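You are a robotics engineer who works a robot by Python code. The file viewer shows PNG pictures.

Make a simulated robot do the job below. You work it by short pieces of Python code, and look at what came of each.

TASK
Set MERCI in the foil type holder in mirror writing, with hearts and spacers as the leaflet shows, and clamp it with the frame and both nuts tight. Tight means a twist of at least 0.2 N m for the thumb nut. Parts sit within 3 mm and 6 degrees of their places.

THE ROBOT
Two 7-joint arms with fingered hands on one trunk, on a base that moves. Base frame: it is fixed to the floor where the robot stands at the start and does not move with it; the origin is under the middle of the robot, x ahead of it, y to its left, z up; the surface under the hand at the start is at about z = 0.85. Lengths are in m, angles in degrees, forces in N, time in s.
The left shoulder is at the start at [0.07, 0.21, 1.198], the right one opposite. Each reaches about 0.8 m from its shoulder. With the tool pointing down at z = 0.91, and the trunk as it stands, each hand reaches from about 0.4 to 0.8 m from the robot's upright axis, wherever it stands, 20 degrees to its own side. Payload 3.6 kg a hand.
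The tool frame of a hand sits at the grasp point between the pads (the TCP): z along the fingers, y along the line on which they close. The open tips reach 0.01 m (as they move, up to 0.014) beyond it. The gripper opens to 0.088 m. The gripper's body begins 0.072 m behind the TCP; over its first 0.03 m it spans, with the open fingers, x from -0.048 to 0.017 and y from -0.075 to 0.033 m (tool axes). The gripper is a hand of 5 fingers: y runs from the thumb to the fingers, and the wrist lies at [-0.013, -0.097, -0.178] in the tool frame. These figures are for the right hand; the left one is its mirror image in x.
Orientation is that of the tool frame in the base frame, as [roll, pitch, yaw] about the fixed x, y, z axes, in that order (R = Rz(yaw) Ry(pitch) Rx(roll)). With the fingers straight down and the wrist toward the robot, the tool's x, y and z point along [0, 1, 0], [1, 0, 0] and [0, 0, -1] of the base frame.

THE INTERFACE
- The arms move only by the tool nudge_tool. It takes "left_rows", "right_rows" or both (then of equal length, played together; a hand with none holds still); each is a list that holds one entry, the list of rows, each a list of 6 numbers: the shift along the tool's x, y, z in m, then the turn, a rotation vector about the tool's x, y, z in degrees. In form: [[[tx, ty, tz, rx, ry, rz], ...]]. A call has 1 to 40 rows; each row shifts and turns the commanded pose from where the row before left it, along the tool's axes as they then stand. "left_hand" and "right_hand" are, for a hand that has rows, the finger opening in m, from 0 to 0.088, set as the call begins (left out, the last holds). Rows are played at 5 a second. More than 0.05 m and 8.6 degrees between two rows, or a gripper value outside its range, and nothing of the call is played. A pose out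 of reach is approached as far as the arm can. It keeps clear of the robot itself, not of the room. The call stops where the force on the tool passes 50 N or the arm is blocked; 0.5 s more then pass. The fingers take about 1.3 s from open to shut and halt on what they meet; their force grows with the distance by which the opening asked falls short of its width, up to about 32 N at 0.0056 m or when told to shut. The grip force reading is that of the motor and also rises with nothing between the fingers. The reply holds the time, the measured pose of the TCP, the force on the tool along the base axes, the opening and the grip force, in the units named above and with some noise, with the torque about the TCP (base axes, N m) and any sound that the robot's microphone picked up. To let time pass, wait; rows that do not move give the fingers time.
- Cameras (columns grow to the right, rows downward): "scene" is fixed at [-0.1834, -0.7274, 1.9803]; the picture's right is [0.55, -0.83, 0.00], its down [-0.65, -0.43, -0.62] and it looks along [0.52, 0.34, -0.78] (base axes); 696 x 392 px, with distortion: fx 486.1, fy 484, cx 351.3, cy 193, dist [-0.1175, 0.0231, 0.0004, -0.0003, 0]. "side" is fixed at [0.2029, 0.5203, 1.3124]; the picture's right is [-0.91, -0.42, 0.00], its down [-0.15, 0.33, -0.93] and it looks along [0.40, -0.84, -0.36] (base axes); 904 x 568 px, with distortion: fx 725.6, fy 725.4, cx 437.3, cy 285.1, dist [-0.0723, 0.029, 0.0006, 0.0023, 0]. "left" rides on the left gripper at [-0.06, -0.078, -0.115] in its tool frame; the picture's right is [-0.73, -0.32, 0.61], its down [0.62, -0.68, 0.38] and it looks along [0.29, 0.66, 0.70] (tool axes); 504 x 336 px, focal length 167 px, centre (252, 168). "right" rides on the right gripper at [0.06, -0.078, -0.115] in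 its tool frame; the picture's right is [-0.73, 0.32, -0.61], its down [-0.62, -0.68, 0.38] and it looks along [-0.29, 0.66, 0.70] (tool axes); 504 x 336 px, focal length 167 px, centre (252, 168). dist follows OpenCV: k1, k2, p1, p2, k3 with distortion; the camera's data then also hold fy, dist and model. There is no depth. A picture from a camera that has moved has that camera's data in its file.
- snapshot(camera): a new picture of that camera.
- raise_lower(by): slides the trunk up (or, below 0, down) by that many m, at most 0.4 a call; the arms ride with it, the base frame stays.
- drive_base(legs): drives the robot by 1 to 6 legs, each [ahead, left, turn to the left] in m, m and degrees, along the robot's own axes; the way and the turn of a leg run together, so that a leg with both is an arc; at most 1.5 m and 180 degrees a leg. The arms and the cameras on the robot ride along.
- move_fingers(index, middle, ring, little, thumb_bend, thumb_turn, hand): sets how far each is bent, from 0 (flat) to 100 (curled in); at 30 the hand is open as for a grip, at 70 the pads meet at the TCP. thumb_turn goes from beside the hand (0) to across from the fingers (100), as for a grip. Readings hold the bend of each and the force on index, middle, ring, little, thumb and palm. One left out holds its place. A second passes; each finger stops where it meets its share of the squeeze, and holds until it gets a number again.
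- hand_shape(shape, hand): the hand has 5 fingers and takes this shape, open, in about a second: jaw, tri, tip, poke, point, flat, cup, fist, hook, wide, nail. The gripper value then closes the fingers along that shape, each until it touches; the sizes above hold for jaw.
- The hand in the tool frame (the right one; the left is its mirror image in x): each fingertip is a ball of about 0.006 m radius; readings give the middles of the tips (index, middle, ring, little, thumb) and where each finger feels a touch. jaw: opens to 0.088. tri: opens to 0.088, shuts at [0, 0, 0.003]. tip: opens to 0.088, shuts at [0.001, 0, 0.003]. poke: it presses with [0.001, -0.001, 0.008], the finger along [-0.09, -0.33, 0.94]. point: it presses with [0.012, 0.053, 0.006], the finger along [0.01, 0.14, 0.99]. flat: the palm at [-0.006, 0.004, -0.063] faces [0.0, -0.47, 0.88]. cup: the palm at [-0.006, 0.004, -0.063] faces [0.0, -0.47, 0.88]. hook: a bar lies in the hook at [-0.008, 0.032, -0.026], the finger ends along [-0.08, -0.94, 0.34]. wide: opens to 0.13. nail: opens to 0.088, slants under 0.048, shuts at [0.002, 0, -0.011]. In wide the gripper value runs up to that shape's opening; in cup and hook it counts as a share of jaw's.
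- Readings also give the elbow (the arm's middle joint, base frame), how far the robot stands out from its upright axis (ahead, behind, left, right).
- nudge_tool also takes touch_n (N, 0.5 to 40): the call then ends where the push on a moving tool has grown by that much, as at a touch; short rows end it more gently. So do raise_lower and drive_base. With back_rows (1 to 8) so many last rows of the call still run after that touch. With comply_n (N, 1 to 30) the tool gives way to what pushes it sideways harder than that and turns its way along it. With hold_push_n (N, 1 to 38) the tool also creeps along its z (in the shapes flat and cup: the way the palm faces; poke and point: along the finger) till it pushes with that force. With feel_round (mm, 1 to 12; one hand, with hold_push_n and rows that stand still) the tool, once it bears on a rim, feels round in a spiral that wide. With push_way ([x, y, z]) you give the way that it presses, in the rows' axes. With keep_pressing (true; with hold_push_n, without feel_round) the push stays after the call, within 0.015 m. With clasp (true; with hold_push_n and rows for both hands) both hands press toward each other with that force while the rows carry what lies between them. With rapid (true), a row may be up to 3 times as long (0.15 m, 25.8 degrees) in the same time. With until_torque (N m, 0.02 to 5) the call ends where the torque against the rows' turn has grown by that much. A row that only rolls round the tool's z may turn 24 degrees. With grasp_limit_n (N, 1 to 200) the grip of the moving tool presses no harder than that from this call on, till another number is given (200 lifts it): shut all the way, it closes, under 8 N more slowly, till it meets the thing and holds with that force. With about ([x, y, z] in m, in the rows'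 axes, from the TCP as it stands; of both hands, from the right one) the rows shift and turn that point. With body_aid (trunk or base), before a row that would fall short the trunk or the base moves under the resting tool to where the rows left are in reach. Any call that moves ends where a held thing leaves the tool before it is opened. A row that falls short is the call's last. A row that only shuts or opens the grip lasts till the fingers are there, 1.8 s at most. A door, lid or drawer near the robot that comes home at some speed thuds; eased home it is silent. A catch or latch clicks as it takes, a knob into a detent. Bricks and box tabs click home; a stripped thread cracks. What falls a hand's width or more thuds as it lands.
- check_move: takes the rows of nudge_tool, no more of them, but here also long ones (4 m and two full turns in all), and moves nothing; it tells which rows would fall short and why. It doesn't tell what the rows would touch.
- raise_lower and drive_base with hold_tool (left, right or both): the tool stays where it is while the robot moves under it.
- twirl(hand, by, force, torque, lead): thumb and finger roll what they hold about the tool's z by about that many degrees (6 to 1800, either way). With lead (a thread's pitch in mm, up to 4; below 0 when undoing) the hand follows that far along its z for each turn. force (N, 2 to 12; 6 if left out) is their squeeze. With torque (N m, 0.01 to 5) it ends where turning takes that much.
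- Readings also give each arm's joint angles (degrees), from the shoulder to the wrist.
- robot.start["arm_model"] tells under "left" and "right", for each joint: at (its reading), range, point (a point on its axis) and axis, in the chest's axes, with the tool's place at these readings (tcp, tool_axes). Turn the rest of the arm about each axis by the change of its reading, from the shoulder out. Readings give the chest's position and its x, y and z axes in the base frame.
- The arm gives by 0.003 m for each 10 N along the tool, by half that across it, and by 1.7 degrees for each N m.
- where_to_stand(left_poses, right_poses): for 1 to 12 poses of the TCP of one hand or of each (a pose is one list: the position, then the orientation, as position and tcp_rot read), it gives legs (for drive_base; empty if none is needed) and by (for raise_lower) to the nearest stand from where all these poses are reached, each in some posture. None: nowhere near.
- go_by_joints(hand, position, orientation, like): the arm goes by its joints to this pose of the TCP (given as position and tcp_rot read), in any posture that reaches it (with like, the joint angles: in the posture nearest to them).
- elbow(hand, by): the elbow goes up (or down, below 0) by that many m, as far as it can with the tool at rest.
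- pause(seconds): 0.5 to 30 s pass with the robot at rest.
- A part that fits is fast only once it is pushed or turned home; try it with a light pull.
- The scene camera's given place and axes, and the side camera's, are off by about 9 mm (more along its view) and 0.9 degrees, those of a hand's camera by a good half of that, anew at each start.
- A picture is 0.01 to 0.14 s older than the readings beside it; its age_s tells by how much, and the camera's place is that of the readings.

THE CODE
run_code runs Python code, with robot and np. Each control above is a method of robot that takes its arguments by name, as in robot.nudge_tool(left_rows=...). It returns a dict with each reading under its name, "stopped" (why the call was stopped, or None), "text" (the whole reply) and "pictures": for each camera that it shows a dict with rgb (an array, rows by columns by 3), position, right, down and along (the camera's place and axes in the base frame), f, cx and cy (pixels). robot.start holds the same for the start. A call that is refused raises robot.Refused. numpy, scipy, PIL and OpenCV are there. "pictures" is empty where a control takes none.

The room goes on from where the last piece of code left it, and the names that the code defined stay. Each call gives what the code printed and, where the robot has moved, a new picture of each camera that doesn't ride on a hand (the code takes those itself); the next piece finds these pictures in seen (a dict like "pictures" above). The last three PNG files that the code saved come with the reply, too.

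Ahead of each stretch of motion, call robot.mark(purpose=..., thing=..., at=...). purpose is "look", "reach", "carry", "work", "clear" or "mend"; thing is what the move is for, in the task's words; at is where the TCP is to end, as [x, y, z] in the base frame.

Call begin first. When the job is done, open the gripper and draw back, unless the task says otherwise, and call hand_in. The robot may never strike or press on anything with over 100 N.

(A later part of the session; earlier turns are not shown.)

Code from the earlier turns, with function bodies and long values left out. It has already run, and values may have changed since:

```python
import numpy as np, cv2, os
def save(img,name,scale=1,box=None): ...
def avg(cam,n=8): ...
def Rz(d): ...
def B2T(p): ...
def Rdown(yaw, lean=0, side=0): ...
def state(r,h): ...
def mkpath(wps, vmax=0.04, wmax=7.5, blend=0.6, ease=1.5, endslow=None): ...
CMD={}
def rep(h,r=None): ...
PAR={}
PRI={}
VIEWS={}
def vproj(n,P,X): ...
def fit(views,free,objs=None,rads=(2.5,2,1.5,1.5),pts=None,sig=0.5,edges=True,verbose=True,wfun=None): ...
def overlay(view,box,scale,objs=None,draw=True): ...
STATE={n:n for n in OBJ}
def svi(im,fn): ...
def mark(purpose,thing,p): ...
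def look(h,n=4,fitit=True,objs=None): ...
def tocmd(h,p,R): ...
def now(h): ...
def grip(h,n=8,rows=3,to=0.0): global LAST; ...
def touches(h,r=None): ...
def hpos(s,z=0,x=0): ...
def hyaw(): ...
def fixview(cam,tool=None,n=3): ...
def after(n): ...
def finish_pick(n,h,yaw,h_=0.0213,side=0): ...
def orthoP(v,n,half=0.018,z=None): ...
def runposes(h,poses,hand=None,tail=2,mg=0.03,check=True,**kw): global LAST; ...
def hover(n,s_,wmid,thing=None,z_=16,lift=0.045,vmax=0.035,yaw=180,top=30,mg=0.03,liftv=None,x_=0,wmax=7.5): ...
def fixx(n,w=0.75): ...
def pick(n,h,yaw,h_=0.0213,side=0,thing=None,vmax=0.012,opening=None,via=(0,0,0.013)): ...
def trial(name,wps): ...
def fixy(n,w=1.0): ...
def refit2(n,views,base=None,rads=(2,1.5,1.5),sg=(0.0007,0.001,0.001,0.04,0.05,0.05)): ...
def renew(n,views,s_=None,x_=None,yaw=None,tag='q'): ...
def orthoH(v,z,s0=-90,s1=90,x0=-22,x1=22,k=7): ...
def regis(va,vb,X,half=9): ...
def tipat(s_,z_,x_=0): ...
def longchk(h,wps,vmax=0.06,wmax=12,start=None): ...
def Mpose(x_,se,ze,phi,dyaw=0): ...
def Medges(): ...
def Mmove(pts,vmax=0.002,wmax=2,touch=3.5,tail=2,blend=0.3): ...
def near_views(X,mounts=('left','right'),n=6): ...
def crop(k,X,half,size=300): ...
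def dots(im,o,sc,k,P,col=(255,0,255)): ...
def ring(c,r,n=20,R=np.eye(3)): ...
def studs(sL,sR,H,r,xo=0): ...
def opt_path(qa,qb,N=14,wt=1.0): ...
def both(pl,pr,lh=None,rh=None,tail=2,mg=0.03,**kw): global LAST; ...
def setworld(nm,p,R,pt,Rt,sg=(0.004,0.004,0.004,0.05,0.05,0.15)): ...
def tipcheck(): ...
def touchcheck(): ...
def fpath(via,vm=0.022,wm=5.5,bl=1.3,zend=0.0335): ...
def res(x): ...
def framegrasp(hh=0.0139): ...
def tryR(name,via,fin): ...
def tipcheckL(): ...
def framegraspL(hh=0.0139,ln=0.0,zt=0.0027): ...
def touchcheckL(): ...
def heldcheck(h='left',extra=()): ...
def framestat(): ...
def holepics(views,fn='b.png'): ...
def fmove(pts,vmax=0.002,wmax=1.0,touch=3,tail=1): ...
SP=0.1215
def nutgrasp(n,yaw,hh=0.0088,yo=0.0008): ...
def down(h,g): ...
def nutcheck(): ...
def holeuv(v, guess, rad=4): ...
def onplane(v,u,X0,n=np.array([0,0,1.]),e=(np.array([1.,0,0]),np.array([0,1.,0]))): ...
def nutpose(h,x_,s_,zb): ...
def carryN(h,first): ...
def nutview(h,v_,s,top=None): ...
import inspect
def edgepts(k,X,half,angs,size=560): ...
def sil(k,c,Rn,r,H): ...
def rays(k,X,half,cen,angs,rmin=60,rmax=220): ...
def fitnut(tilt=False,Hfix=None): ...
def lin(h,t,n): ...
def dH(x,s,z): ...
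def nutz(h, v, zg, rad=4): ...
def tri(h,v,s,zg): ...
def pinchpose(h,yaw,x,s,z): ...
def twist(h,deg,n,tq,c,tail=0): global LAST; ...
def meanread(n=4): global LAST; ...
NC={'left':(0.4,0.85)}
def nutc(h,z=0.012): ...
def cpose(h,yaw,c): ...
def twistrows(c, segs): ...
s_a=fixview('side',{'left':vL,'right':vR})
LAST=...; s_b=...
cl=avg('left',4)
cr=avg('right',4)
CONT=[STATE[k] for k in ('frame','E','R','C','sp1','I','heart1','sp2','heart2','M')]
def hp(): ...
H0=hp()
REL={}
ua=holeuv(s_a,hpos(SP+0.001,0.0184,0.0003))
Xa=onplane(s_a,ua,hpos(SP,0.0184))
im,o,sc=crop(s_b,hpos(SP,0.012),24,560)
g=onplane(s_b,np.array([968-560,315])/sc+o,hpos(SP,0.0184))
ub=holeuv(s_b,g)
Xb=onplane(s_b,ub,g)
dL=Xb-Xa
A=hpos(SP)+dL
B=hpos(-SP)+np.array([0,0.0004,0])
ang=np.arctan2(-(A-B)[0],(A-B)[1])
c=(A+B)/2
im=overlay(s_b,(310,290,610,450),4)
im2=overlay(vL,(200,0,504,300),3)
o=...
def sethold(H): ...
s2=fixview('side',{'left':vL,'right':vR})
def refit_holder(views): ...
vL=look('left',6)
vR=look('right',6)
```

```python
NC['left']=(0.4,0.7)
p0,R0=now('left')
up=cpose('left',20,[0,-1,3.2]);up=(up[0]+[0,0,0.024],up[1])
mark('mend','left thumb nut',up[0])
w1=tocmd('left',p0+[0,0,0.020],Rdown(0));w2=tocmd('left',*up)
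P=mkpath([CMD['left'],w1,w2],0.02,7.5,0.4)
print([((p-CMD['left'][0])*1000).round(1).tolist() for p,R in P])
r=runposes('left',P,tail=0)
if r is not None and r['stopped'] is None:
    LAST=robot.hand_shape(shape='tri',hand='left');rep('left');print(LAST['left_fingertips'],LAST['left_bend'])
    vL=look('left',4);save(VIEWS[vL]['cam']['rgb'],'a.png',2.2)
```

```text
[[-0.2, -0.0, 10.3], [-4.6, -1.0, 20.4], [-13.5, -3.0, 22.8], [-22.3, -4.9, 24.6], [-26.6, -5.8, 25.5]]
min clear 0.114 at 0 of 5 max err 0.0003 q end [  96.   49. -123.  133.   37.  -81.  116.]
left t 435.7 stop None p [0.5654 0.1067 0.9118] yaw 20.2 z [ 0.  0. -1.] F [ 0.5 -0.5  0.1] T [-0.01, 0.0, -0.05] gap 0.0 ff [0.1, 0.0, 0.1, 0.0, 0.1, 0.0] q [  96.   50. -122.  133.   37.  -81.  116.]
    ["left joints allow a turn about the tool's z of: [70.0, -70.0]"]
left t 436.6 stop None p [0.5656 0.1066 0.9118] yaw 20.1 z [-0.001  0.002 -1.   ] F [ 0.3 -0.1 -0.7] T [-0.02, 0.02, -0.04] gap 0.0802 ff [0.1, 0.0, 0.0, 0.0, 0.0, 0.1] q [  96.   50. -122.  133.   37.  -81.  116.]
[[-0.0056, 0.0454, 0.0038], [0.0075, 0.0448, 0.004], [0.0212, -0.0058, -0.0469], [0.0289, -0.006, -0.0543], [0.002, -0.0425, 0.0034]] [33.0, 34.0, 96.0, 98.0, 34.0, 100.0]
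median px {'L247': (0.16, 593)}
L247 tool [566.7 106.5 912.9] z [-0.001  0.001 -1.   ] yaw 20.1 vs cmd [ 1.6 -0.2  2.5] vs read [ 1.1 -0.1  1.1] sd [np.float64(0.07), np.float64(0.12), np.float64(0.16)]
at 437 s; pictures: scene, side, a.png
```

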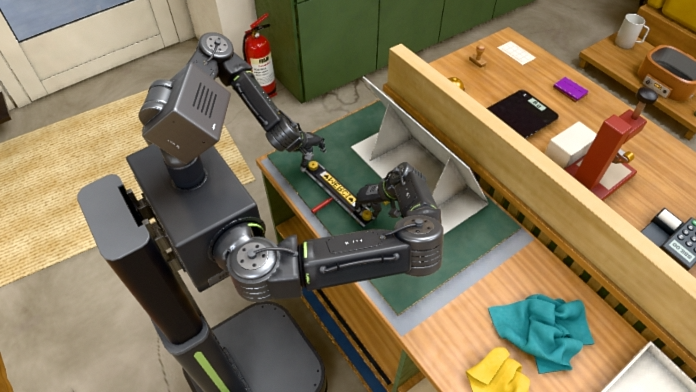

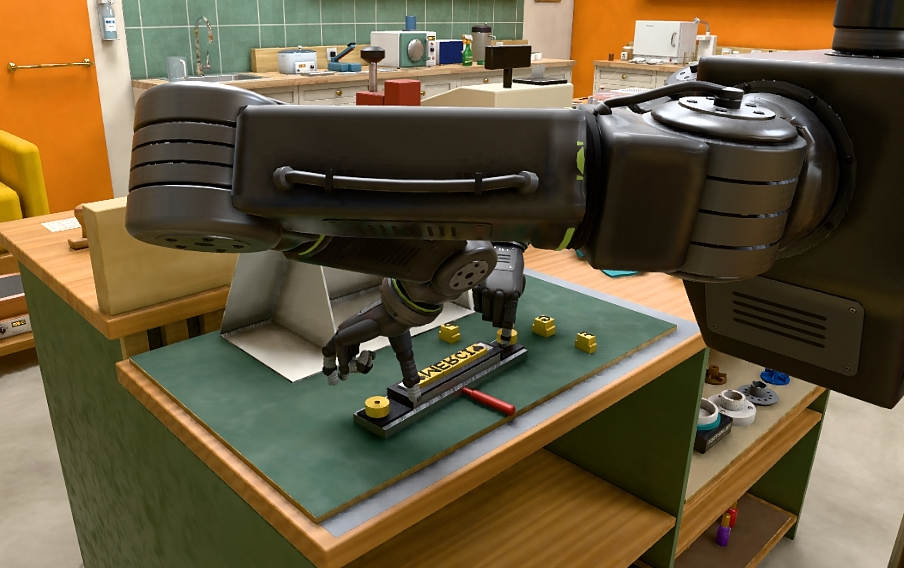

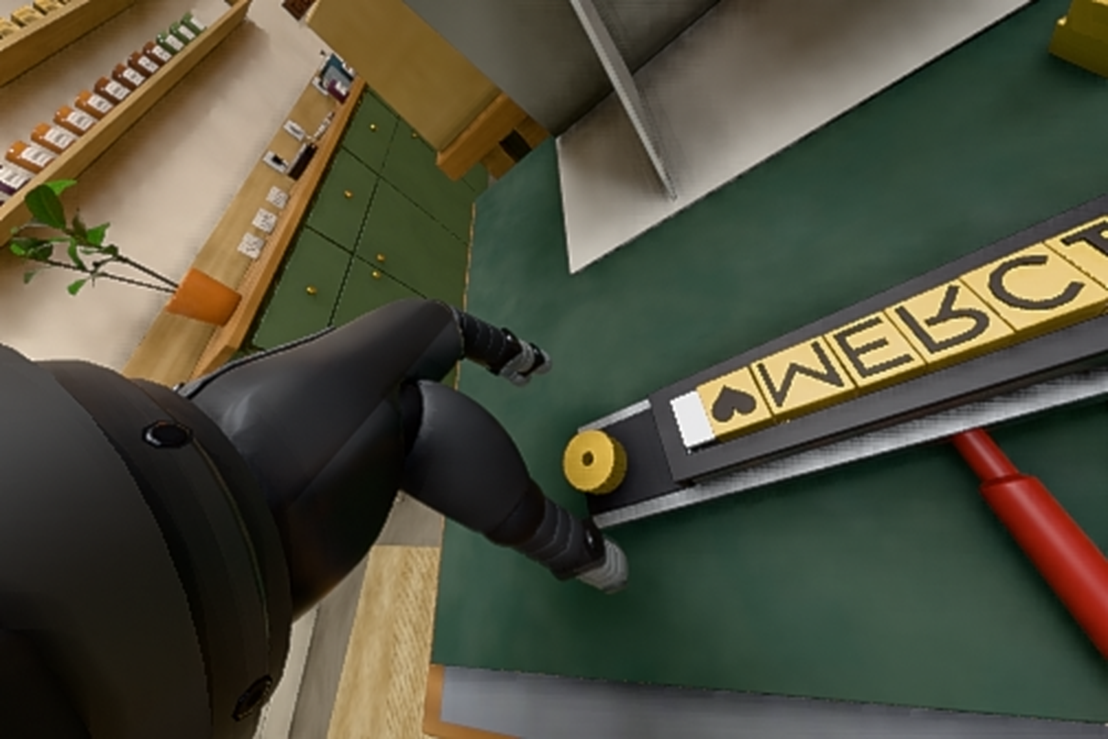

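```python
tg=cpose('left',20,[1.0,0,3.6]);mark('reach','left thumb nut',tg[0])
r=runposes('left',lin('left',tocmd('left',*tg),4),hand=0.036,tail=2,touch_n=6)
vL=look('left',6);s2=fixview('side',{'left':vL,'right':vR})
print(tri('left',vL,s2,18.2))
pt,Rt=now('left');print('nut in tool',(Rt.T@(nutc('left')-pt)*1000).round(1),LAST['left_fingertips'])
svi(np.hstack([crop(vL,hpos(SP,0.012),45,560)[0],crop(s2,hpos(SP,0.012),36,560)[0]]),'a.png')
```

```text
min clear 0.14 at 3 of 4 max err 0.0002 q end [  92.   48. -123.  130.   33.  -80.  118.]
left t 439.2 stop None p [0.565  0.1042 0.8878] yaw 20.1 z [-0.001  0.002 -1.   ] F [ 0.3 -0.3 -1.1] T [-0.02, 0.0, -0.01] gap 0.0345 ff [0.1, 0.0, 0.0, 0.0, 0.0, 0.1] q [  93.   48. -124.  131.   33.  -80.  118.]
    ["left joints allow a turn about the tool's z of: [60.0, -60.0]"]
median px {'L248': (0.16, 603)}
L248 tool [564.7 105.1 888.1] z [-0.001  0.001 -1.   ] yaw 20.1 vs cmd [ 1.1 -0.2  2.5] vs read [-0.3  0.9  0.3] sd [np.float64(0.08), np.float64(0.06), np.float64(0.14)]
(array([-0.03,  0.75, 18.55]), array([ 0.16,  0.17, -0.21, -0.19]))
nut in tool [0.8 0.5 3.6] [[-0.0069, 0.0246, 0.0037], [0.0071, 0.0238, 0.0027], [0.0205, -0.0067, -0.046], [0.0309, -0.0062, -0.0516], [0.0002, -0.024, 0.0018]]
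at 439 s; pictures: scene, side, a.png
```

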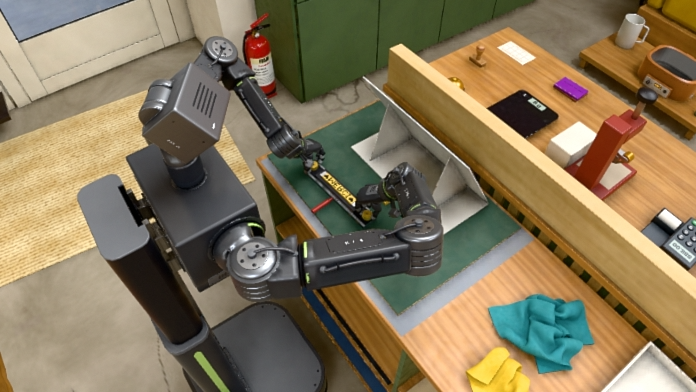

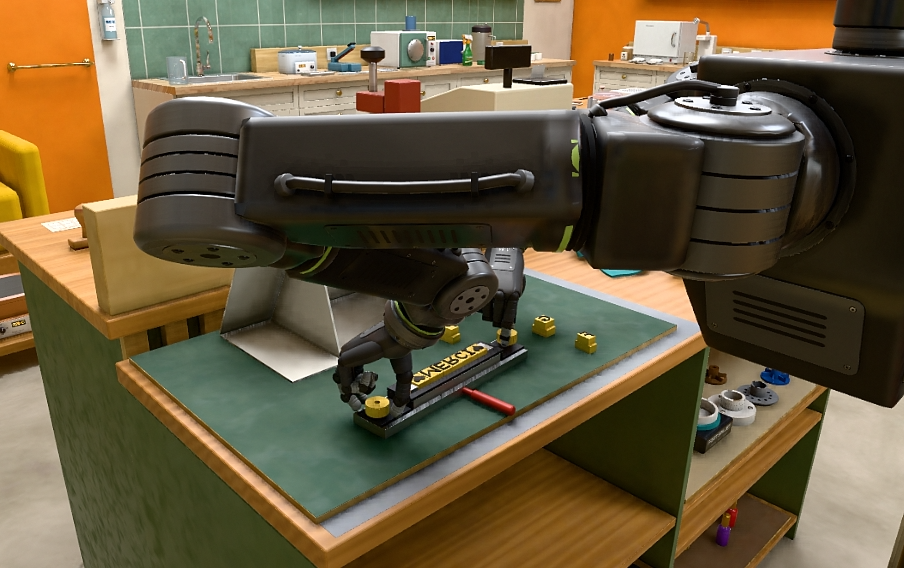

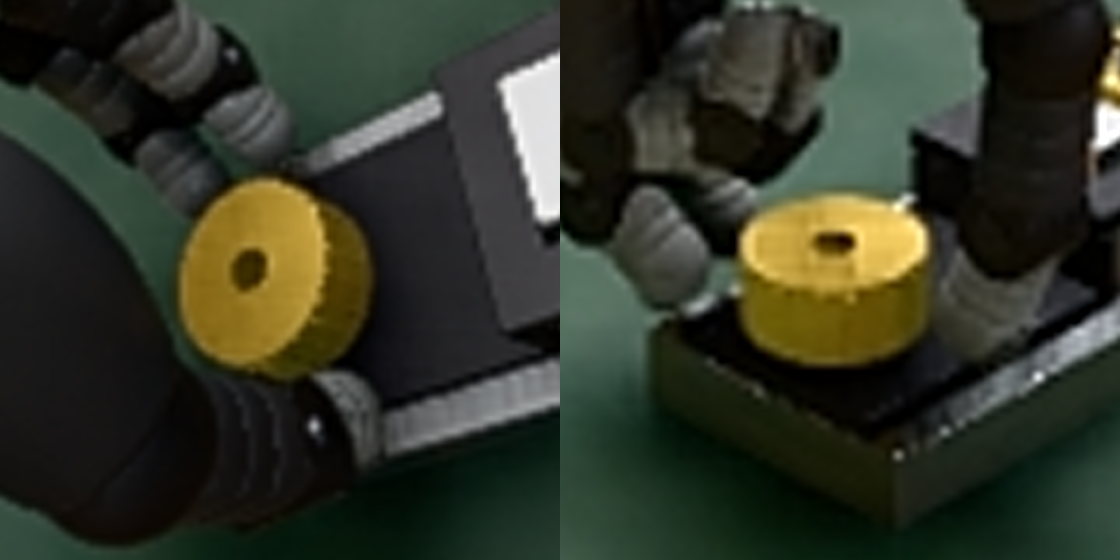

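```python
mark('work','left thumb nut',now('left')[0])
grip('left',n=24,rows=8)
print(LAST['left_fingertips'],LAST['left_touch'])
ff=LAST['left_finger forces']
s_a=fixview('side',{'left':vL,'right':vR})
if min(ff[0],ff[1])>4 and ff[4]>15:
    LAST=robot.nudge_tool(left_rows=[twistrows([0.6,0.3,3.6],[(12,6,-0.4)])],until_torque=0.28);rep('left');CMD['left']=state(LAST,'left')
    rs=meanread(2);print(LAST['left_touch'])
    s_b=fixview('side',{'left':vL,'right':vR})
    svi(np.hstack([crop(k,hpos(SP,0.012),24,560)[0] for k in (s_a,s_b)]),'a.png')
```

```text
left t 441.8 stop None p [0.5642 0.1031 0.8872] yaw 19.6 z [ 0.002 -0.001 -1.   ] F [ 1.9 -5.4  0.1] T [-0.05, -0.05, -0.12] gap 0.0146 ff [17.5, 11.9, 0.1, 0.0, 23.1, 0.1] q [  93.   48. -124.  131.   33.  -80.  118.]
    ["left joints allow a turn about the tool's z of: [60.0, -60.0]"]
   tips [-0.0051, 0.0131, 0.0043] [0.0008, -0.0167, 0.0013] grip 24.3 mean [0.29, -3.22, 0.02]
[[-0.0051, 0.0131, 0.0043], [0.0099, 0.0147, 0.0027], [0.0212, -0.0043, -0.0538], [0.0311, -0.0051, -0.0582], [0.0008, -0.0167, 0.0013]] [[-0.0035, 0.0113, 0.0037], [0.0082, 0.0111, 0.0028], None, None, [0.0015, -0.0127, 0.0012]]
left t 443.5 stop None p [0.5645 0.1042 0.8866] yaw 7.8 z [ 0.008 -0.004 -1.   ] F [ 5.1 -3.6 -0.6] T [-0.03, -0.02, 0.1] gap 0.0146 ff [16.5, 14.0, 0.1, 0.0, 22.3, 0.0] q [  94.   53. -126.  132.   28.  -71.  108.]
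    ["left joints allow a turn about the tool's z of: [50.0, -70.0]"]
left Ftool [-5.29  4.7  -0.02] Ttool [-0.039 -0.011 -0.1  ] Tz [0.12, 0.08] tips [[-4.3, 13.8, 3.8], [6.3, 15.8, 2.5], [-1.8, -15.7, 1.9]] ff [16.2 14.2  0.   0.  22.7  0. ] bend [62.0, 62.0, 100.0, 100.0, 61.0, 100.0] t 444.5
right Ftool [-0.49  1.96 -0.49] Ttool [-0.023 -0.01   0.02 ] Tz [-0.02, -0.02] tips [[1.3, 15.8, 3.3], [-7.1, -1.4, -49.3], [-0.5, -16.4, 2.6]] ff [10.8  0.   0.   0.   8.8  0. ] bend [60.0, 100.0, 100.0, 100.0, 62.0, 100.0] t 444.5
[[-0.0028, 0.0132, 0.0041], [0.0054, 0.0123, 0.0033], None, None, [-0.0011, -0.0122, 0.0012]]
at 445 s; pictures: scene, side, a.png
```

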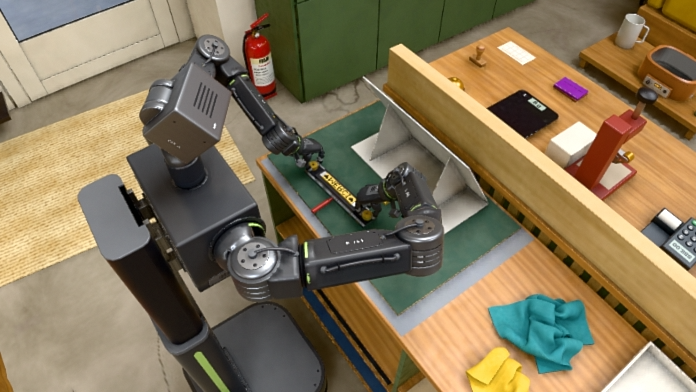

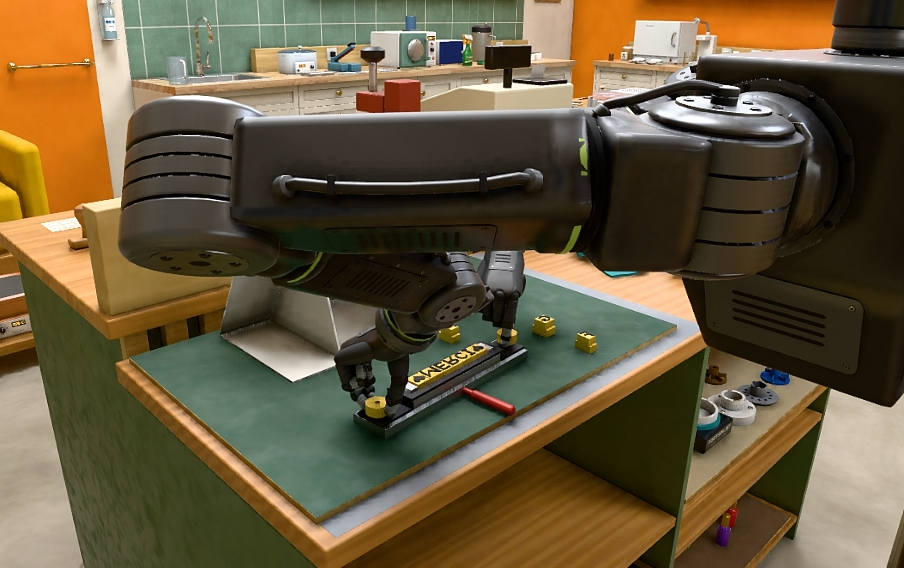

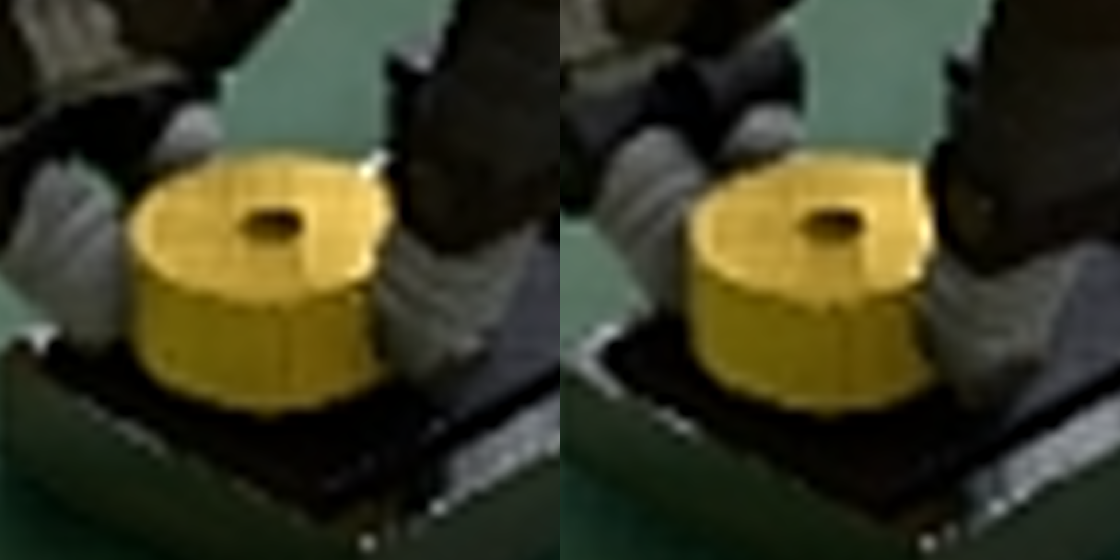

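```python
LAST=robot.nudge_tool(left_rows=[twistrows([0.6,0.3,3.6],[(12,6,0)])],until_torque=0.19);rep('left');CMD['left']=state(LAST,'left')
rs=meanread(2);print(LAST['left_touch'])
s_c=fixview('side',{'left':vL,'right':vR})
svi(np.hstack([crop(k,hpos(SP,0.012),24,560)[0] for k in (s_b,s_c)]),'a.png')
vL=look('left',6);pt,Rt=now('left');print('nut in tool',(Rt.T@(nutc('left')-pt)*1000).round(1))
```

```text
left t 446.9 stop None p [0.5627 0.1014 0.8881] yaw -3.7 z [ 0.009 -0.001 -1.   ] F [-0.9 -8.   0.3] T [-0.04, -0.06, 0.29] gap 0.0139 ff [9.3, 21.4, 0.0, 0.0, 25.5, 0.1] q [  91.   58. -123.  132.   26.  -63.   94.]
    ["left joints allow a turn about the tool's z of: [50.0, -90.0]"]
left Ftool [-10.96  -1.7   -0.03] Ttool [-0.052  0.008 -0.02 ] Tz [-0.06, 0.1] tips [[-9.2, 8.4, 2.2], [11.5, 16.0, 3.6], [0.6, -14.5, 1.6]] ff [ 7.7 15.4  0.   0.  22.3  0. ] bend [68.0, 60.0, 100.0, 100.0, 61.0, 100.0] t 447.9
right Ftool [-2.66  2.84  0.07] Ttool [-0.032 -0.017 -0.01 ] Tz [0.01, 0.01] tips [[1.3, 15.8, 3.3], [-7.1, -1.4, -49.3], [-0.5, -16.4, 2.6]] ff [11.2  0.   0.   0.   8.   0. ] bend [60.0, 100.0, 100.0, 100.0, 62.0, 100.0] t 447.9
[[-0.0067, 0.0084, 0.0026], [0.0086, 0.0145, 0.0035], None, None, [0.002, -0.0113, 0.0031]]
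median px {'L253': (0.14, 607)}
L253 tool [562.9 100.7 886.9] z [ 0.007 -0.002 -1.   ] yaw -4.1 vs cmd [ 0.1 -0.7 -1.2] vs read [-0.3  0.3  0.4] sd [np.float64(0.11), np.float64(0.1), np.float64(0.13)]
nut in tool [5.5 1.6 2.3]
at 448 s; pictures: scene, side, a.png
```

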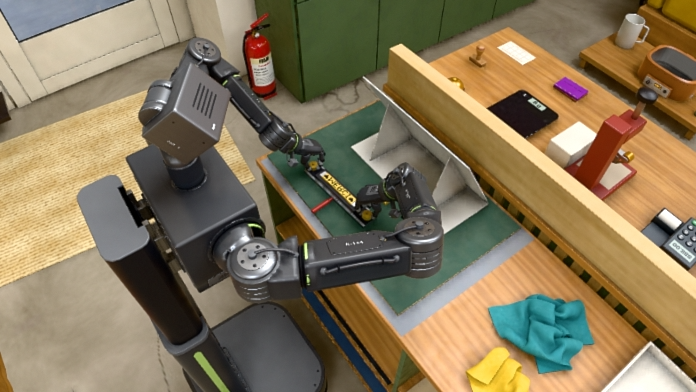

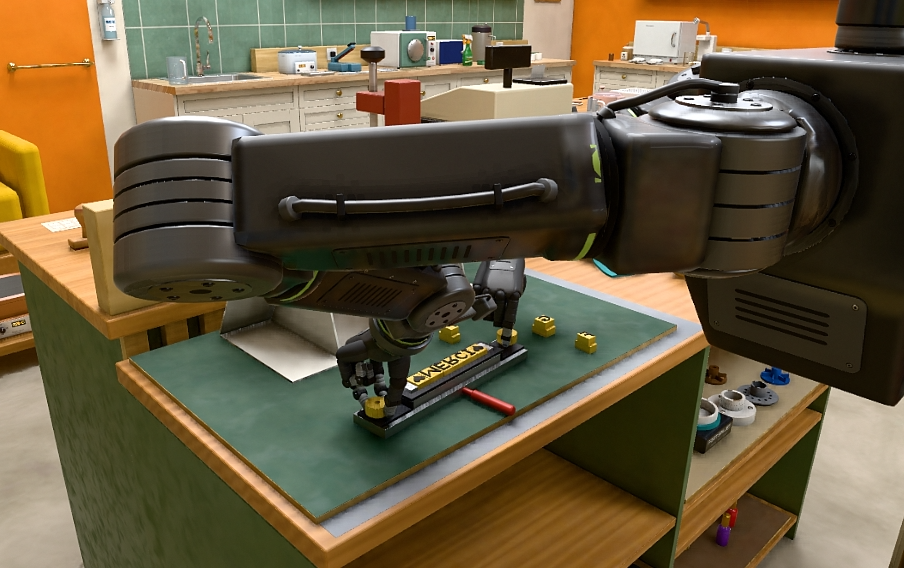

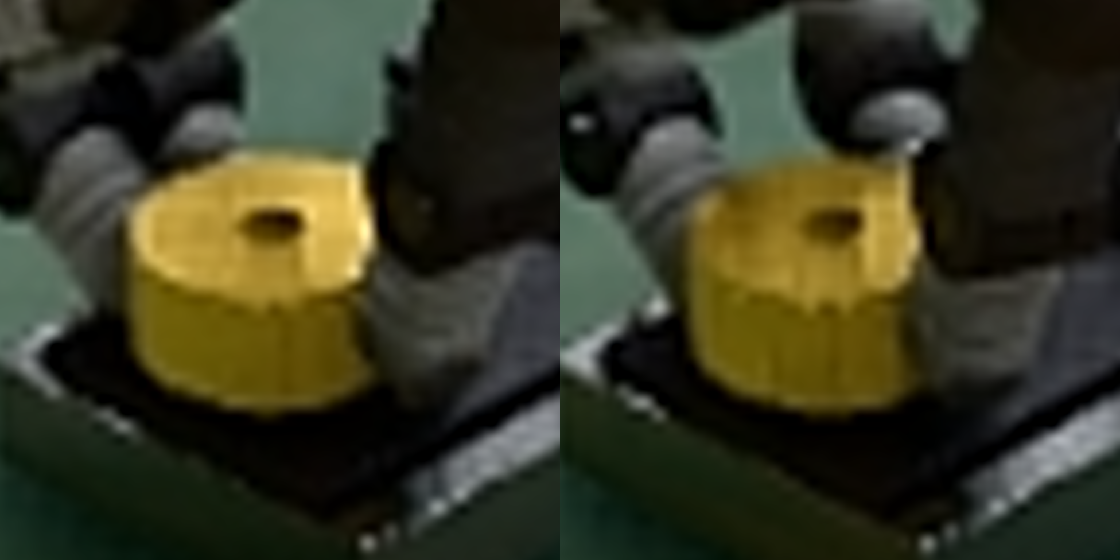

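```python
def circ(P):
    P=np.array(P)[:,:2]*1000;A=2*(P[1:]-P[0]);b=(P[1:]**2).sum(1)-(P[0]**2).sum();c=np.linalg.solve(A,b);return c,np.linalg.norm(P[0]-c)
def det(h,r):
    R=state(r,h)[1];tp=np.array(r[h+'_fingertips'])
    print(r['clock'],'F',(R.T@B2T(r[h+'_wrist_force'])).round(1),'Tz',r[h+'_wrist_torque'][2],'tips',(tp[[0,1,4]]*1000).round(1).tolist(),'ff',[r[h+'_finger forces'][i] for i in (0,1,4)],'g',r[h+'_grasp_force'],'bend',r[h+'_bend'])
for r in rs: det('left',r)
for i in range(4):
    LAST=robot.pause(seconds=0.5);det('left',LAST)
s_d=fixview('side',{'left':vL,'right':vR},10)
def unroll(k,h='left',z0=7,z1=17):
    c=nutc(h,0);cam=VIEWS[k]['p'];a0=np.arctan2(cam[1]-c[1],cam[0]-c[0])
    A,Z=np.meshgrid(a0+np.radians(np.arange(-75,75,0.15)),np.arange(z1+3,z0-2,-0.12)/1000)
    X=c+np.stack([0.0136*np.cos(A),0.0136*np.sin(A),Z],-1)
    uv=(vproj(k,PAR,X.reshape(-1,3))-0.5).astype(np.float32).reshape(*A.shape,2)
    g=cv2.remap(VIEWS[k]['cam']['rgb'],uv[...,0],uv[...,1],cv2.INTER_CUBIC).astype(np.float32)[...,:2].mean(2)
    g=g/cv2.GaussianBlur(g,(0,0),sigmaX=60,sigmaY=3);return np.clip(128+(g-1)*500,0,255).astype(np.uint8)
ks=['S244','S249',s_a,s_b,s_c,s_d];print(ks)
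svi(np.vstack([unroll(k) for k in ks]),'a.png')
```

```text
447.4 F [-12.4  -1.9   0.7] Tz -0.06 tips [[-9.2, 8.4, 1.7], [13.8, 15.3, 3.3], [0.4, -14.3, 1.4]] ff [4.0, 13.0, 21.5] g 23.7 bend [69.0, 61.0, 100.0, 100.0, 61.0, 100.0]
447.9 F [-11.5  -2.2   0.2] Tz 0.1 tips [[-9.1, 8.5, 2.8], [9.2, 16.8, 4.0], [0.9, -14.7, 1.8]] ff [11.4, 17.7, 23.1] g 24.0 bend [68.0, 60.0, 100.0, 100.0, 61.0, 100.0]
448.4 F [-10.9  -2.3   0.6] Tz 0.17 tips [[-9.1, 8.5, 2.8], [7.8, 17.2, 4.1], [0.9, -14.7, 1.8]] ff [12.5, 18.5, 23.6] g 24.5 bend [67.0, 60.0, 100.0, 100.0, 61.0, 100.0]
448.9 F [-10.4  -3.2   0.9] Tz 0.17 tips [[-9.1, 8.5, 2.8], [7.8, 17.2, 4.1], [0.9, -14.7, 1.8]] ff [12.5, 18.5, 23.4] g 24.4 bend [67.0, 60.0, 100.0, 100.0, 61.0, 100.0]
449.4 F [-11.3  -1.    0.1] Tz 0.19 tips [[-9.1, 8.5, 2.8], [7.8, 17.2, 4.1], [0.9, -14.7, 1.8]] ff [12.5, 18.6, 23.4] g 24.1 bend [67.0, 60.0, 100.0, 100.0, 61.0, 100.0]
449.9 F [-10.2  -1.5  -0.1] Tz 0.15 tips [[-9.1, 8.5, 2.8], [8.3, 15.4, 3.5], [-0.7, -14.2, 2.1]] ff [12.7, 18.6, 22.7] g 24.1 bend [68.0, 61.0, 100.0, 100.0, 61.0, 100.0]
['S244', 'S249', 'S250', 'S251', 'S252', 'S254']
at 450 s; pictures: scene, side, a.png
```

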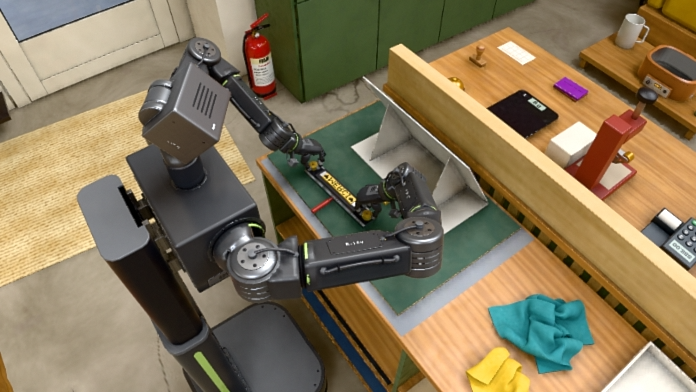

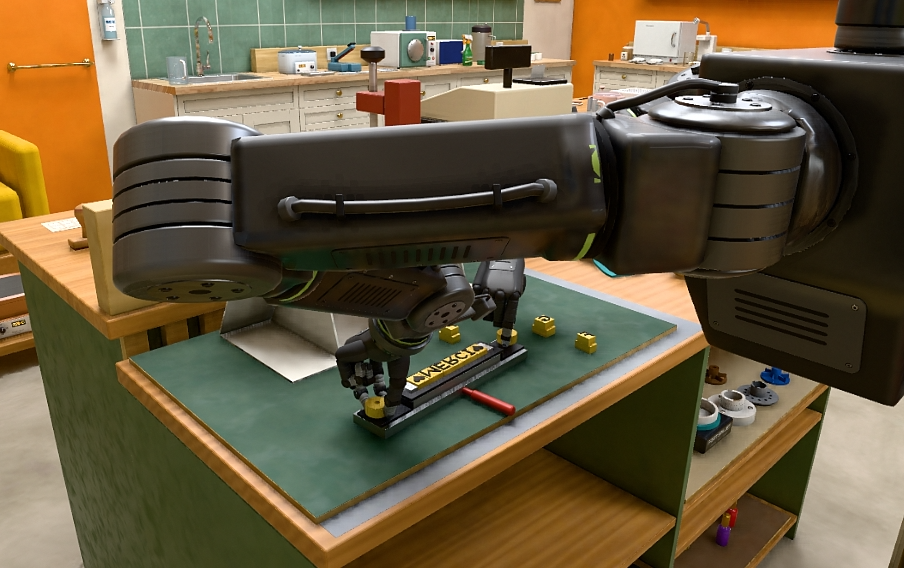

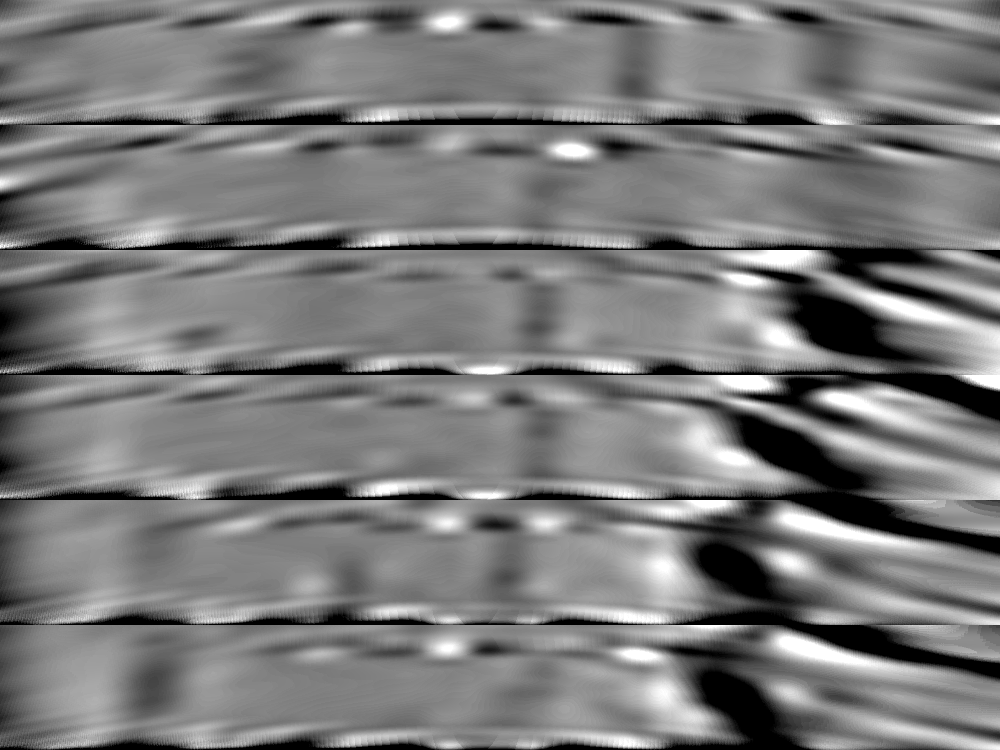

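```python
LAST=robot.nudge_tool(left_rows=[twistrows([5.2,1.0,3.0],[(9,6,-0.5)])],until_torque=0.13);rep('left');CMD['left']=state(LAST,'left');det('left',LAST)
for i in range(3):
    LAST=robot.pause(seconds=0.5);det('left',LAST)
rep('right')
```

```text
left t 452.1 stop None p [0.5631 0.1028 0.8858] yaw -13.0 z [ 0.004  0.001 -1.   ] F [ -1.8 -10.    1.2] T [-0.07, 0.01, 0.22] gap 0.0145 ff [14.1, 21.4, 0.1, 0.1, 24.0, 0.0] q [  93.   60. -125.  131.   27.  -54.   84.]
    ["left joints allow a turn about the tool's z of: [40.0, -90.0]"]
452.1 F [-10.2   0.5  -1.2] Tz 0.22 tips [[-7.7, 10.2, 3.8], [8.3, 15.4, 3.5], [-2.1, -14.2, 2.0]] ff [14.1, 21.4, 24.0] g 23.6 bend [66.0, 62.0, 100.0, 100.0, 61.0, 100.0]
452.6 F [-10.8   0.5   0.1] Tz 0.23 tips [[-7.7, 10.2, 3.8], [8.3, 15.4, 3.5], [-2.1, -14.2, 2.0]] ff [14.2, 21.3, 24.5] g 23.8 bend [67.0, 62.0, 100.0, 100.0, 61.0, 100.0]
453.1 F [-11.1   0.9   0. ] Tz 0.23 tips [[-7.7, 10.2, 3.8], [8.3, 15.4, 3.5], [-2.1, -14.2, 2.0]] ff [14.1, 21.1, 24.4] g 23.8 bend [67.0, 62.0, 100.0, 100.0, 61.0, 100.0]
453.6 F [-10.1   1.3   0.4] Tz 0.2 tips [[-7.7, 10.2, 3.8], [8.3, 15.4, 3.5], [-2.1, -14.2, 2.0]] ff [14.1, 21.3, 24.4] g 24.2 bend [67.0, 62.0, 100.0, 100.0, 61.0, 100.0]
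right t 453.6 stop None p [ 0.5834 -0.1362  0.8912] yaw 123.9 z [ 0.002  0.003 -1.   ] F [ 0.9  5.3 -0.4] T [0.02, -0.02, 0.04] gap 0.0195 ff [10.7, 0.1, 0.1, 0.0, 7.7, 0.0] q [  90.   30. -114.   88.  -48.   56.   93.]
at 454 s; pictures: scene, side
```

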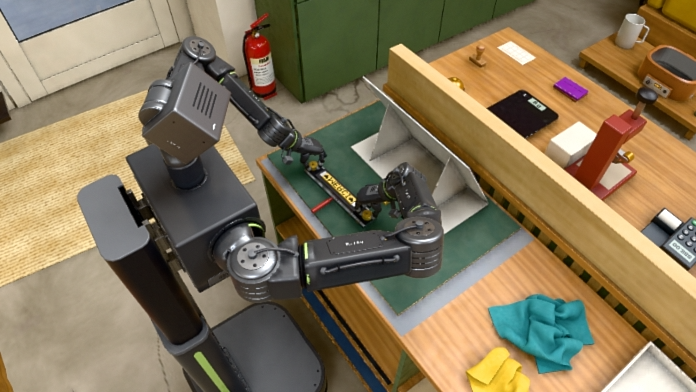

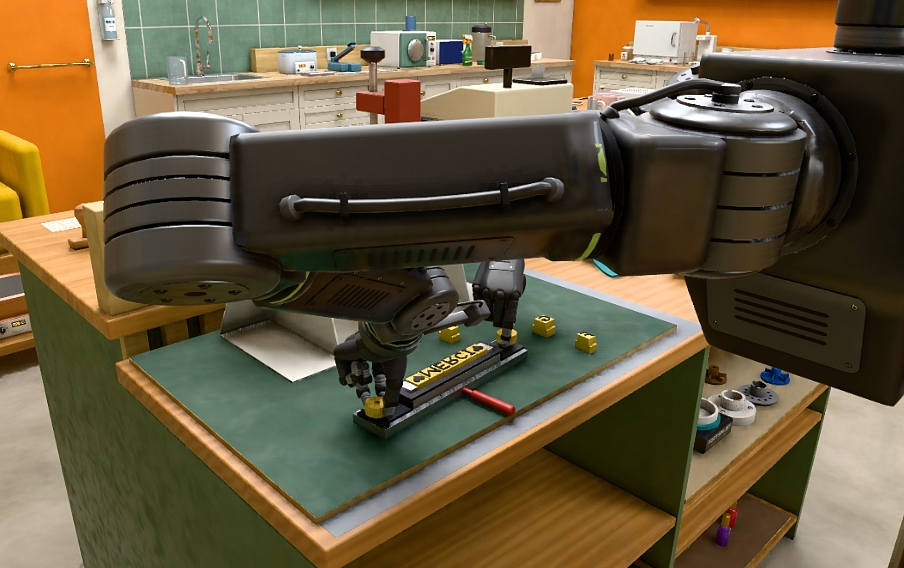

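```python
LAST=robot.nudge_tool(left_rows=[twistrows([4.7,0.5,3.0],[(8,5,-0.6)])],until_torque=0.09);rep('left');CMD['left']=state(LAST,'left');det('left',LAST)
for i in range(2):
    LAST=robot.pause(seconds=0.5);det('left',LAST)
rep('right')
```

```text
left t 455.6 stop stopped in row 5 (left hand): the torque grew by the amount asked; the commanded pose is now the measured one p [0.563  0.1032 0.8859] yaw -18.5 z [ 0.003 -0.007 -1.   ] F [-0.6 -5.2  0.2] T [-0.01, -0.04, 0.3] gap 0.0147 ff [10.5, 23.1, 0.0, 0.0, 25.3, 0.0] q [  92.   63. -123.  131.   30.  -50.   76.]
    ["left joints allow a turn about the tool's z of: [30.0, -100.0]", 'stopped in row 5 (left hand): the torque grew by the amount asked; the commanded pose is now the measured one']
455.6 F [-5.1  1.1 -0.2] Tz 0.3 tips [[-7.7, 10.2, 3.8], [8.3, 15.4, 3.5], [-2.3, -13.5, 2.2]] ff [10.5, 23.1, 25.3] g 23.9 bend [66.0, 62.0, 100.0, 100.0, 62.0, 100.0]
456.1 F [-3.8  1.2  0.5] Tz 0.26 tips [[-7.7, 10.2, 3.8], [8.3, 15.4, 3.5], [-2.3, -13.5, 2.2]] ff [10.4, 22.9, 25.3] g 24.5 bend [66.0, 62.0, 100.0, 100.0, 62.0, 100.0]
456.6 F [-4.6  1.6  0.8] Tz 0.31 tips [[-7.7, 10.2, 3.8], [8.3, 15.4, 3.5], [-2.3, -13.5, 2.2]] ff [10.3, 22.9, 25.1] g 24.2 bend [66.0, 61.0, 100.0, 100.0, 62.0, 100.0]
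right t 456.6 stop None p [ 0.5839 -0.1356  0.8923] yaw 123.8 z [ 0.001  0.001 -1.   ] F [-0.2  1.6 -1.3] T [0.01, 0.01, 0.04] gap 0.02 ff [11.1, 0.0, 0.0, 0.0, 9.3, 0.1] q [  90.   30. -114.   88.  -48.   56.   94.]
at 457 s; pictures: scene, side
```

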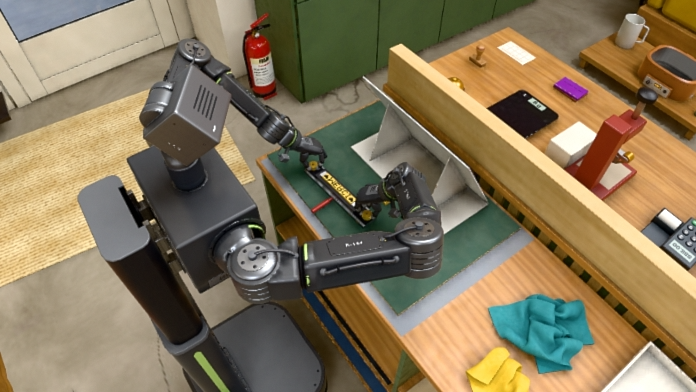

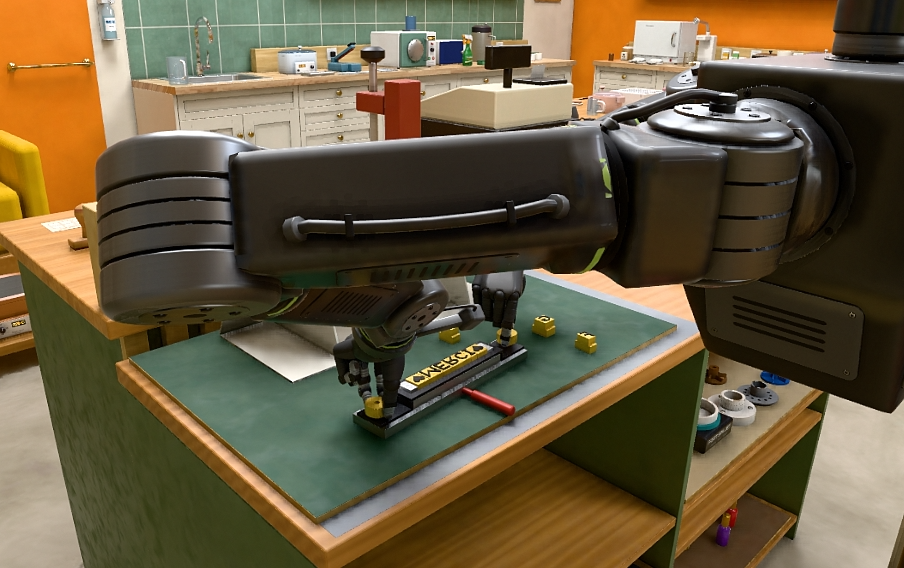

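```python
LAST=robot.nudge_tool(left_rows=[[[0.]*6]*4],grasp_limit_n=10);rep('left');det('left',LAST);rep('right')
for h in ('left','right'): CMD[h]=state(LAST,h)
vL=look('left',6);vR=look('right',6);s2=fixview('side',{'left':vL,'right':vR})
refit_holder([vL,vR,s2]);vL=look('left',6);vR=look('right',6)
print(nutz('right',vR,22.5),LAST['right_fingertips'],touches('right'))
pt,Rt=now('right');print('stud in tool',(Rt.T@(hpos(-SP,0.016)-pt)*1000).round(1))
svi(nutview('right',vR,s2),'a.png')
```

```text
left t 457.9 stop None p [0.5618 0.1011 0.8867] yaw -19.0 z [ 0.004 -0.011 -1.   ] F [-0.6 -9.2  0. ] T [-0.05, -0.01, 0.09] gap 0.0163 ff [2.4, 7.5, 0.0, 0.0, 11.5, 0.0] q [  92.   62. -123.  131.   30.  -49.   76.]
    ["left joints allow a turn about the tool's z of: [30.0, -100.0]"]
457.9 F [-8.9  2.4  0.1] Tz 0.09 tips [[-7.8, 10.3, 3.2], [5.6, 16.8, 2.7], [0.2, -13.7, 1.6]] ff [2.4, 7.5, 11.5] g 10.0 bend [66.0, 60.0, 100.0, 100.0, 62.0, 100.0]
right t 457.9 stop None p [ 0.5838 -0.1357  0.8923] yaw 123.8 z [ 0.001  0.001 -1.   ] F [-1.2  3.2 -1.2] T [0.01, 0.02, 0.0] gap 0.02 ff [11.4, 0.1, 0.0, 0.1, 8.7, 0.1] q [  90.   30. -114.   88.  -48.   56.   94.]
    ["left joints allow a turn about the tool's z of: [30.0, -100.0]"]
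median px {'L255': (0.17, 557)}
L255 tool [562.1 100.1 887.2] z [ 0.005 -0.009 -1.   ] yaw -19.0 vs cmd [ 0.4 -1.   0.5] vs read [ 0.4 -1.   0.5] sd [np.float64(0.1), np.float64(0.13), np.float64(0.1)]
median px {'R256': (0.14, 429)}
R256 tool [ 584.2 -136.9  891.6] z [-0.002  0.002 -1.   ] yaw 123.8 vs cmd [ 0.4 -1.2 -0.7] vs read [ 0.4 -1.2 -0.7] sd [np.float64(0.07), np.float64(0.03), np.float64(0.08)]
holder [574.08468446 -15.85742109] 4.697271193091552
median px {'L258': (0.18, 554)}
L258 tool [561.9 100.  887.1] z [ 0.006 -0.009 -1.   ] yaw -19.0 vs cmd [ 0.1 -1.1  0.4] vs read [ 0.1 -1.1  0.4] sd [np.float64(0.1), np.float64(0.13), np.float64(0.11)]
median px {'R259': (0.15, 430)}
R259 tool [ 584.2 -136.9  891.6] z [-0.001  0.002 -1.   ] yaw 123.8 vs cmd [ 0.4 -1.2 -0.7] vs read [ 0.4 -1.2 -0.7] sd [np.float64(0.07), np.float64(0.03), np.float64(0.08)]
(np.float64(23.06), array([-0.12, -0.27]), array([255.  , 192.97])) [[-0.0002, 0.0156, 0.003], [-0.0071, -0.0014, -0.0493], [-0.0215, -0.0043, -0.0543], [-0.0312, -0.0051, -0.0591], [0.0002, -0.0171, 0.0023]] [array([0.0001, 0.0132, 0.0027]), None, None, None, array([ 0.0006, -0.0124,  0.0026])]
stud in tool [0.2 0.  3. ]
right nut bottom vs stud (x,s), z [-0.2 -0.7  7. ] tool tilt [-0.1  0.1]
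at 458 s; pictures: scene, side, a.png
```

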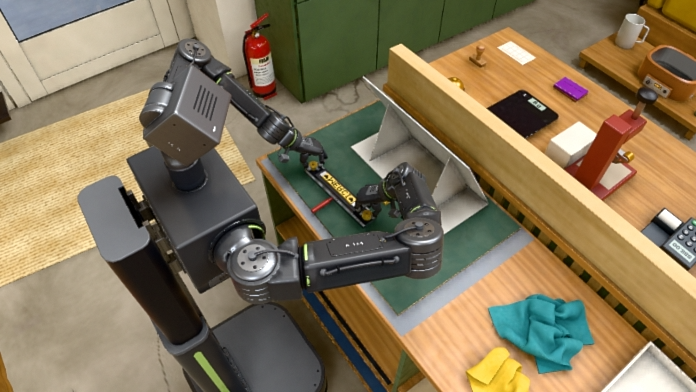

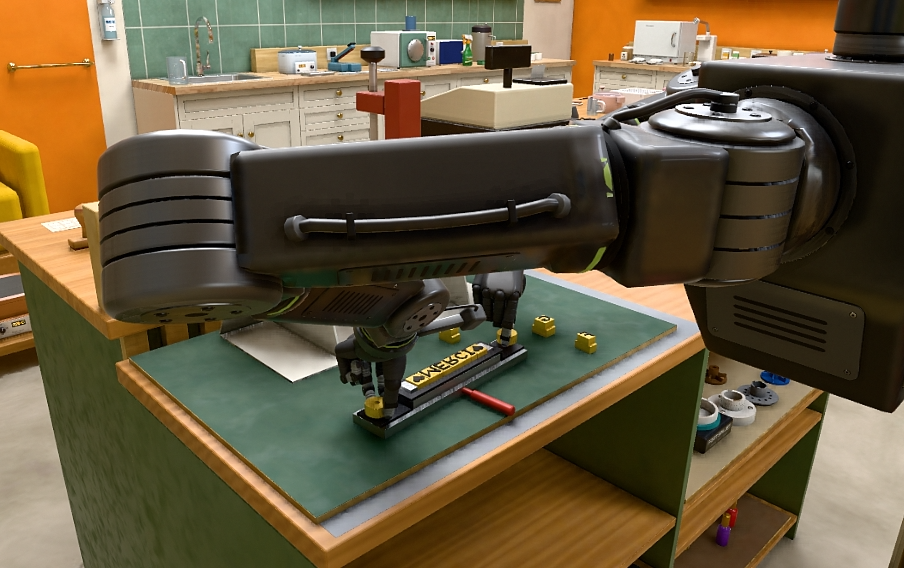

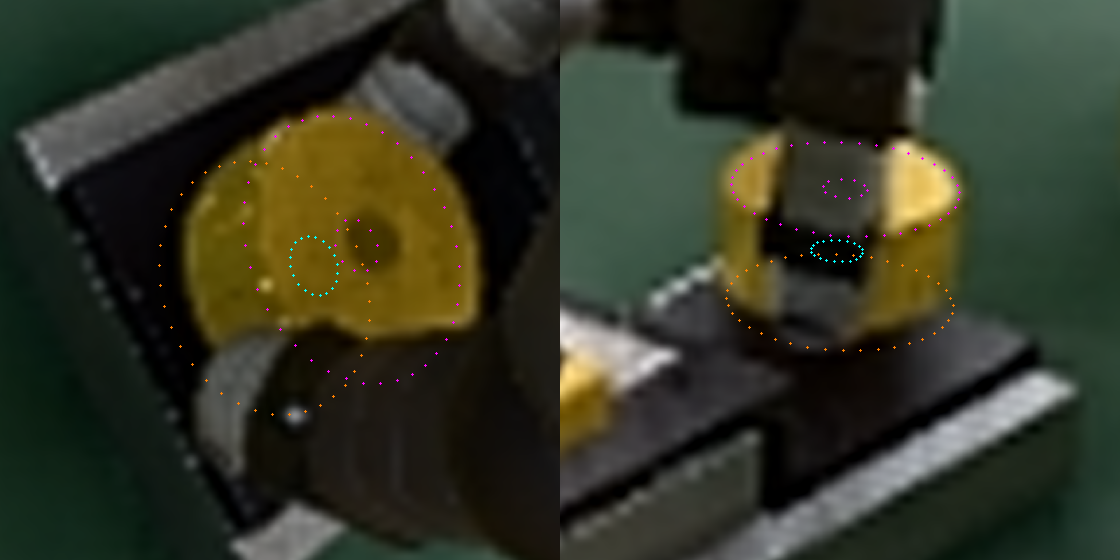

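```python
mark('work','right thumb nut',now('right')[0]-[0,0,0.0025])
LAST=robot.twirl(hand='right',by=900,force=7,lead=1.0)
rep('right');rep('left');det('left',LAST)
CMD['right']=state(LAST,'right')
vR=look('right',6);s2=fixview('side',{'left':vL,'right':vR})
svi(nutview('right',vR,s2),'a.png')
print(LAST['right_fingertips']);print(nutz('right',vR,20.5))
pt,Rt=now('right');print('stud in tool',(Rt.T@(hpos(-SP,0.013)-pt)*1000).round(1))
```

```text
right t 499.8 stop None p [ 0.584  -0.1376  0.8909] yaw 123.8 z [ 0.001  0.001 -1.   ] F [ 0.1 -0.4  0.5] T [0.03, 0.0, 0.04] gap 0.0262 ff [0.0, 0.0, 0.0, 0.0, 0.1, 0.0] q [  90.   30. -114.   88.  -48.   56.   94.]
    ['fingers rolled: 898.0', 'strokes: 21']
left t 499.8 stop None p [0.5618 0.1017 0.8865] yaw -19.3 z [ 0.004 -0.009 -1.   ] F [-1.  -7.4 -0.2] T [0.02, 0.01, -0.01] gap 0.0173 ff [0.8, 8.2, 0.0, 0.0, 10.0, 0.0] q [  92.   63. -123.  131.   30.  -49.   75.]
    ['fingers rolled: 898.0', 'strokes: 21']
499.8 F [-7.3  1.5  0.3] Tz -0.01 tips [[-7.8, 9.2, 3.4], [7.9, 17.0, 3.0], [0.0, -13.8, 2.4]] ff [0.8, 8.2, 10.0] g 10.4 bend [67.0, 61.0, 100.0, 100.0, 62.0, 100.0]
median px {'R260': (0.16, 420)}
R260 tool [ 584.4 -138.   889.8] z [-0.001  0.002 -1.   ] yaw 123.8 vs cmd [ 0.4 -0.3 -1.1] vs read [ 0.4 -0.3 -1.1] sd [np.float64(0.07), np.float64(0.03), np.float64(0.08)]
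right nut bottom vs stud (x,s), z [-0.  -1.8  5.2] tool tilt [-0.1  0.1]
[[0.0041, 0.0194, 0.0041], [-0.0062, -0.0021, -0.0435], [-0.021, -0.0051, -0.0494], [-0.031, -0.0061, -0.0561], [-0.0043, -0.0194, 0.003]]
(np.float64(21.26), array([-0.17, -0.37]), array([255.7 , 192.44]))
stud in tool [-0.2  1.1  4.2]
at 500 s; pictures: scene, side, a.png
```

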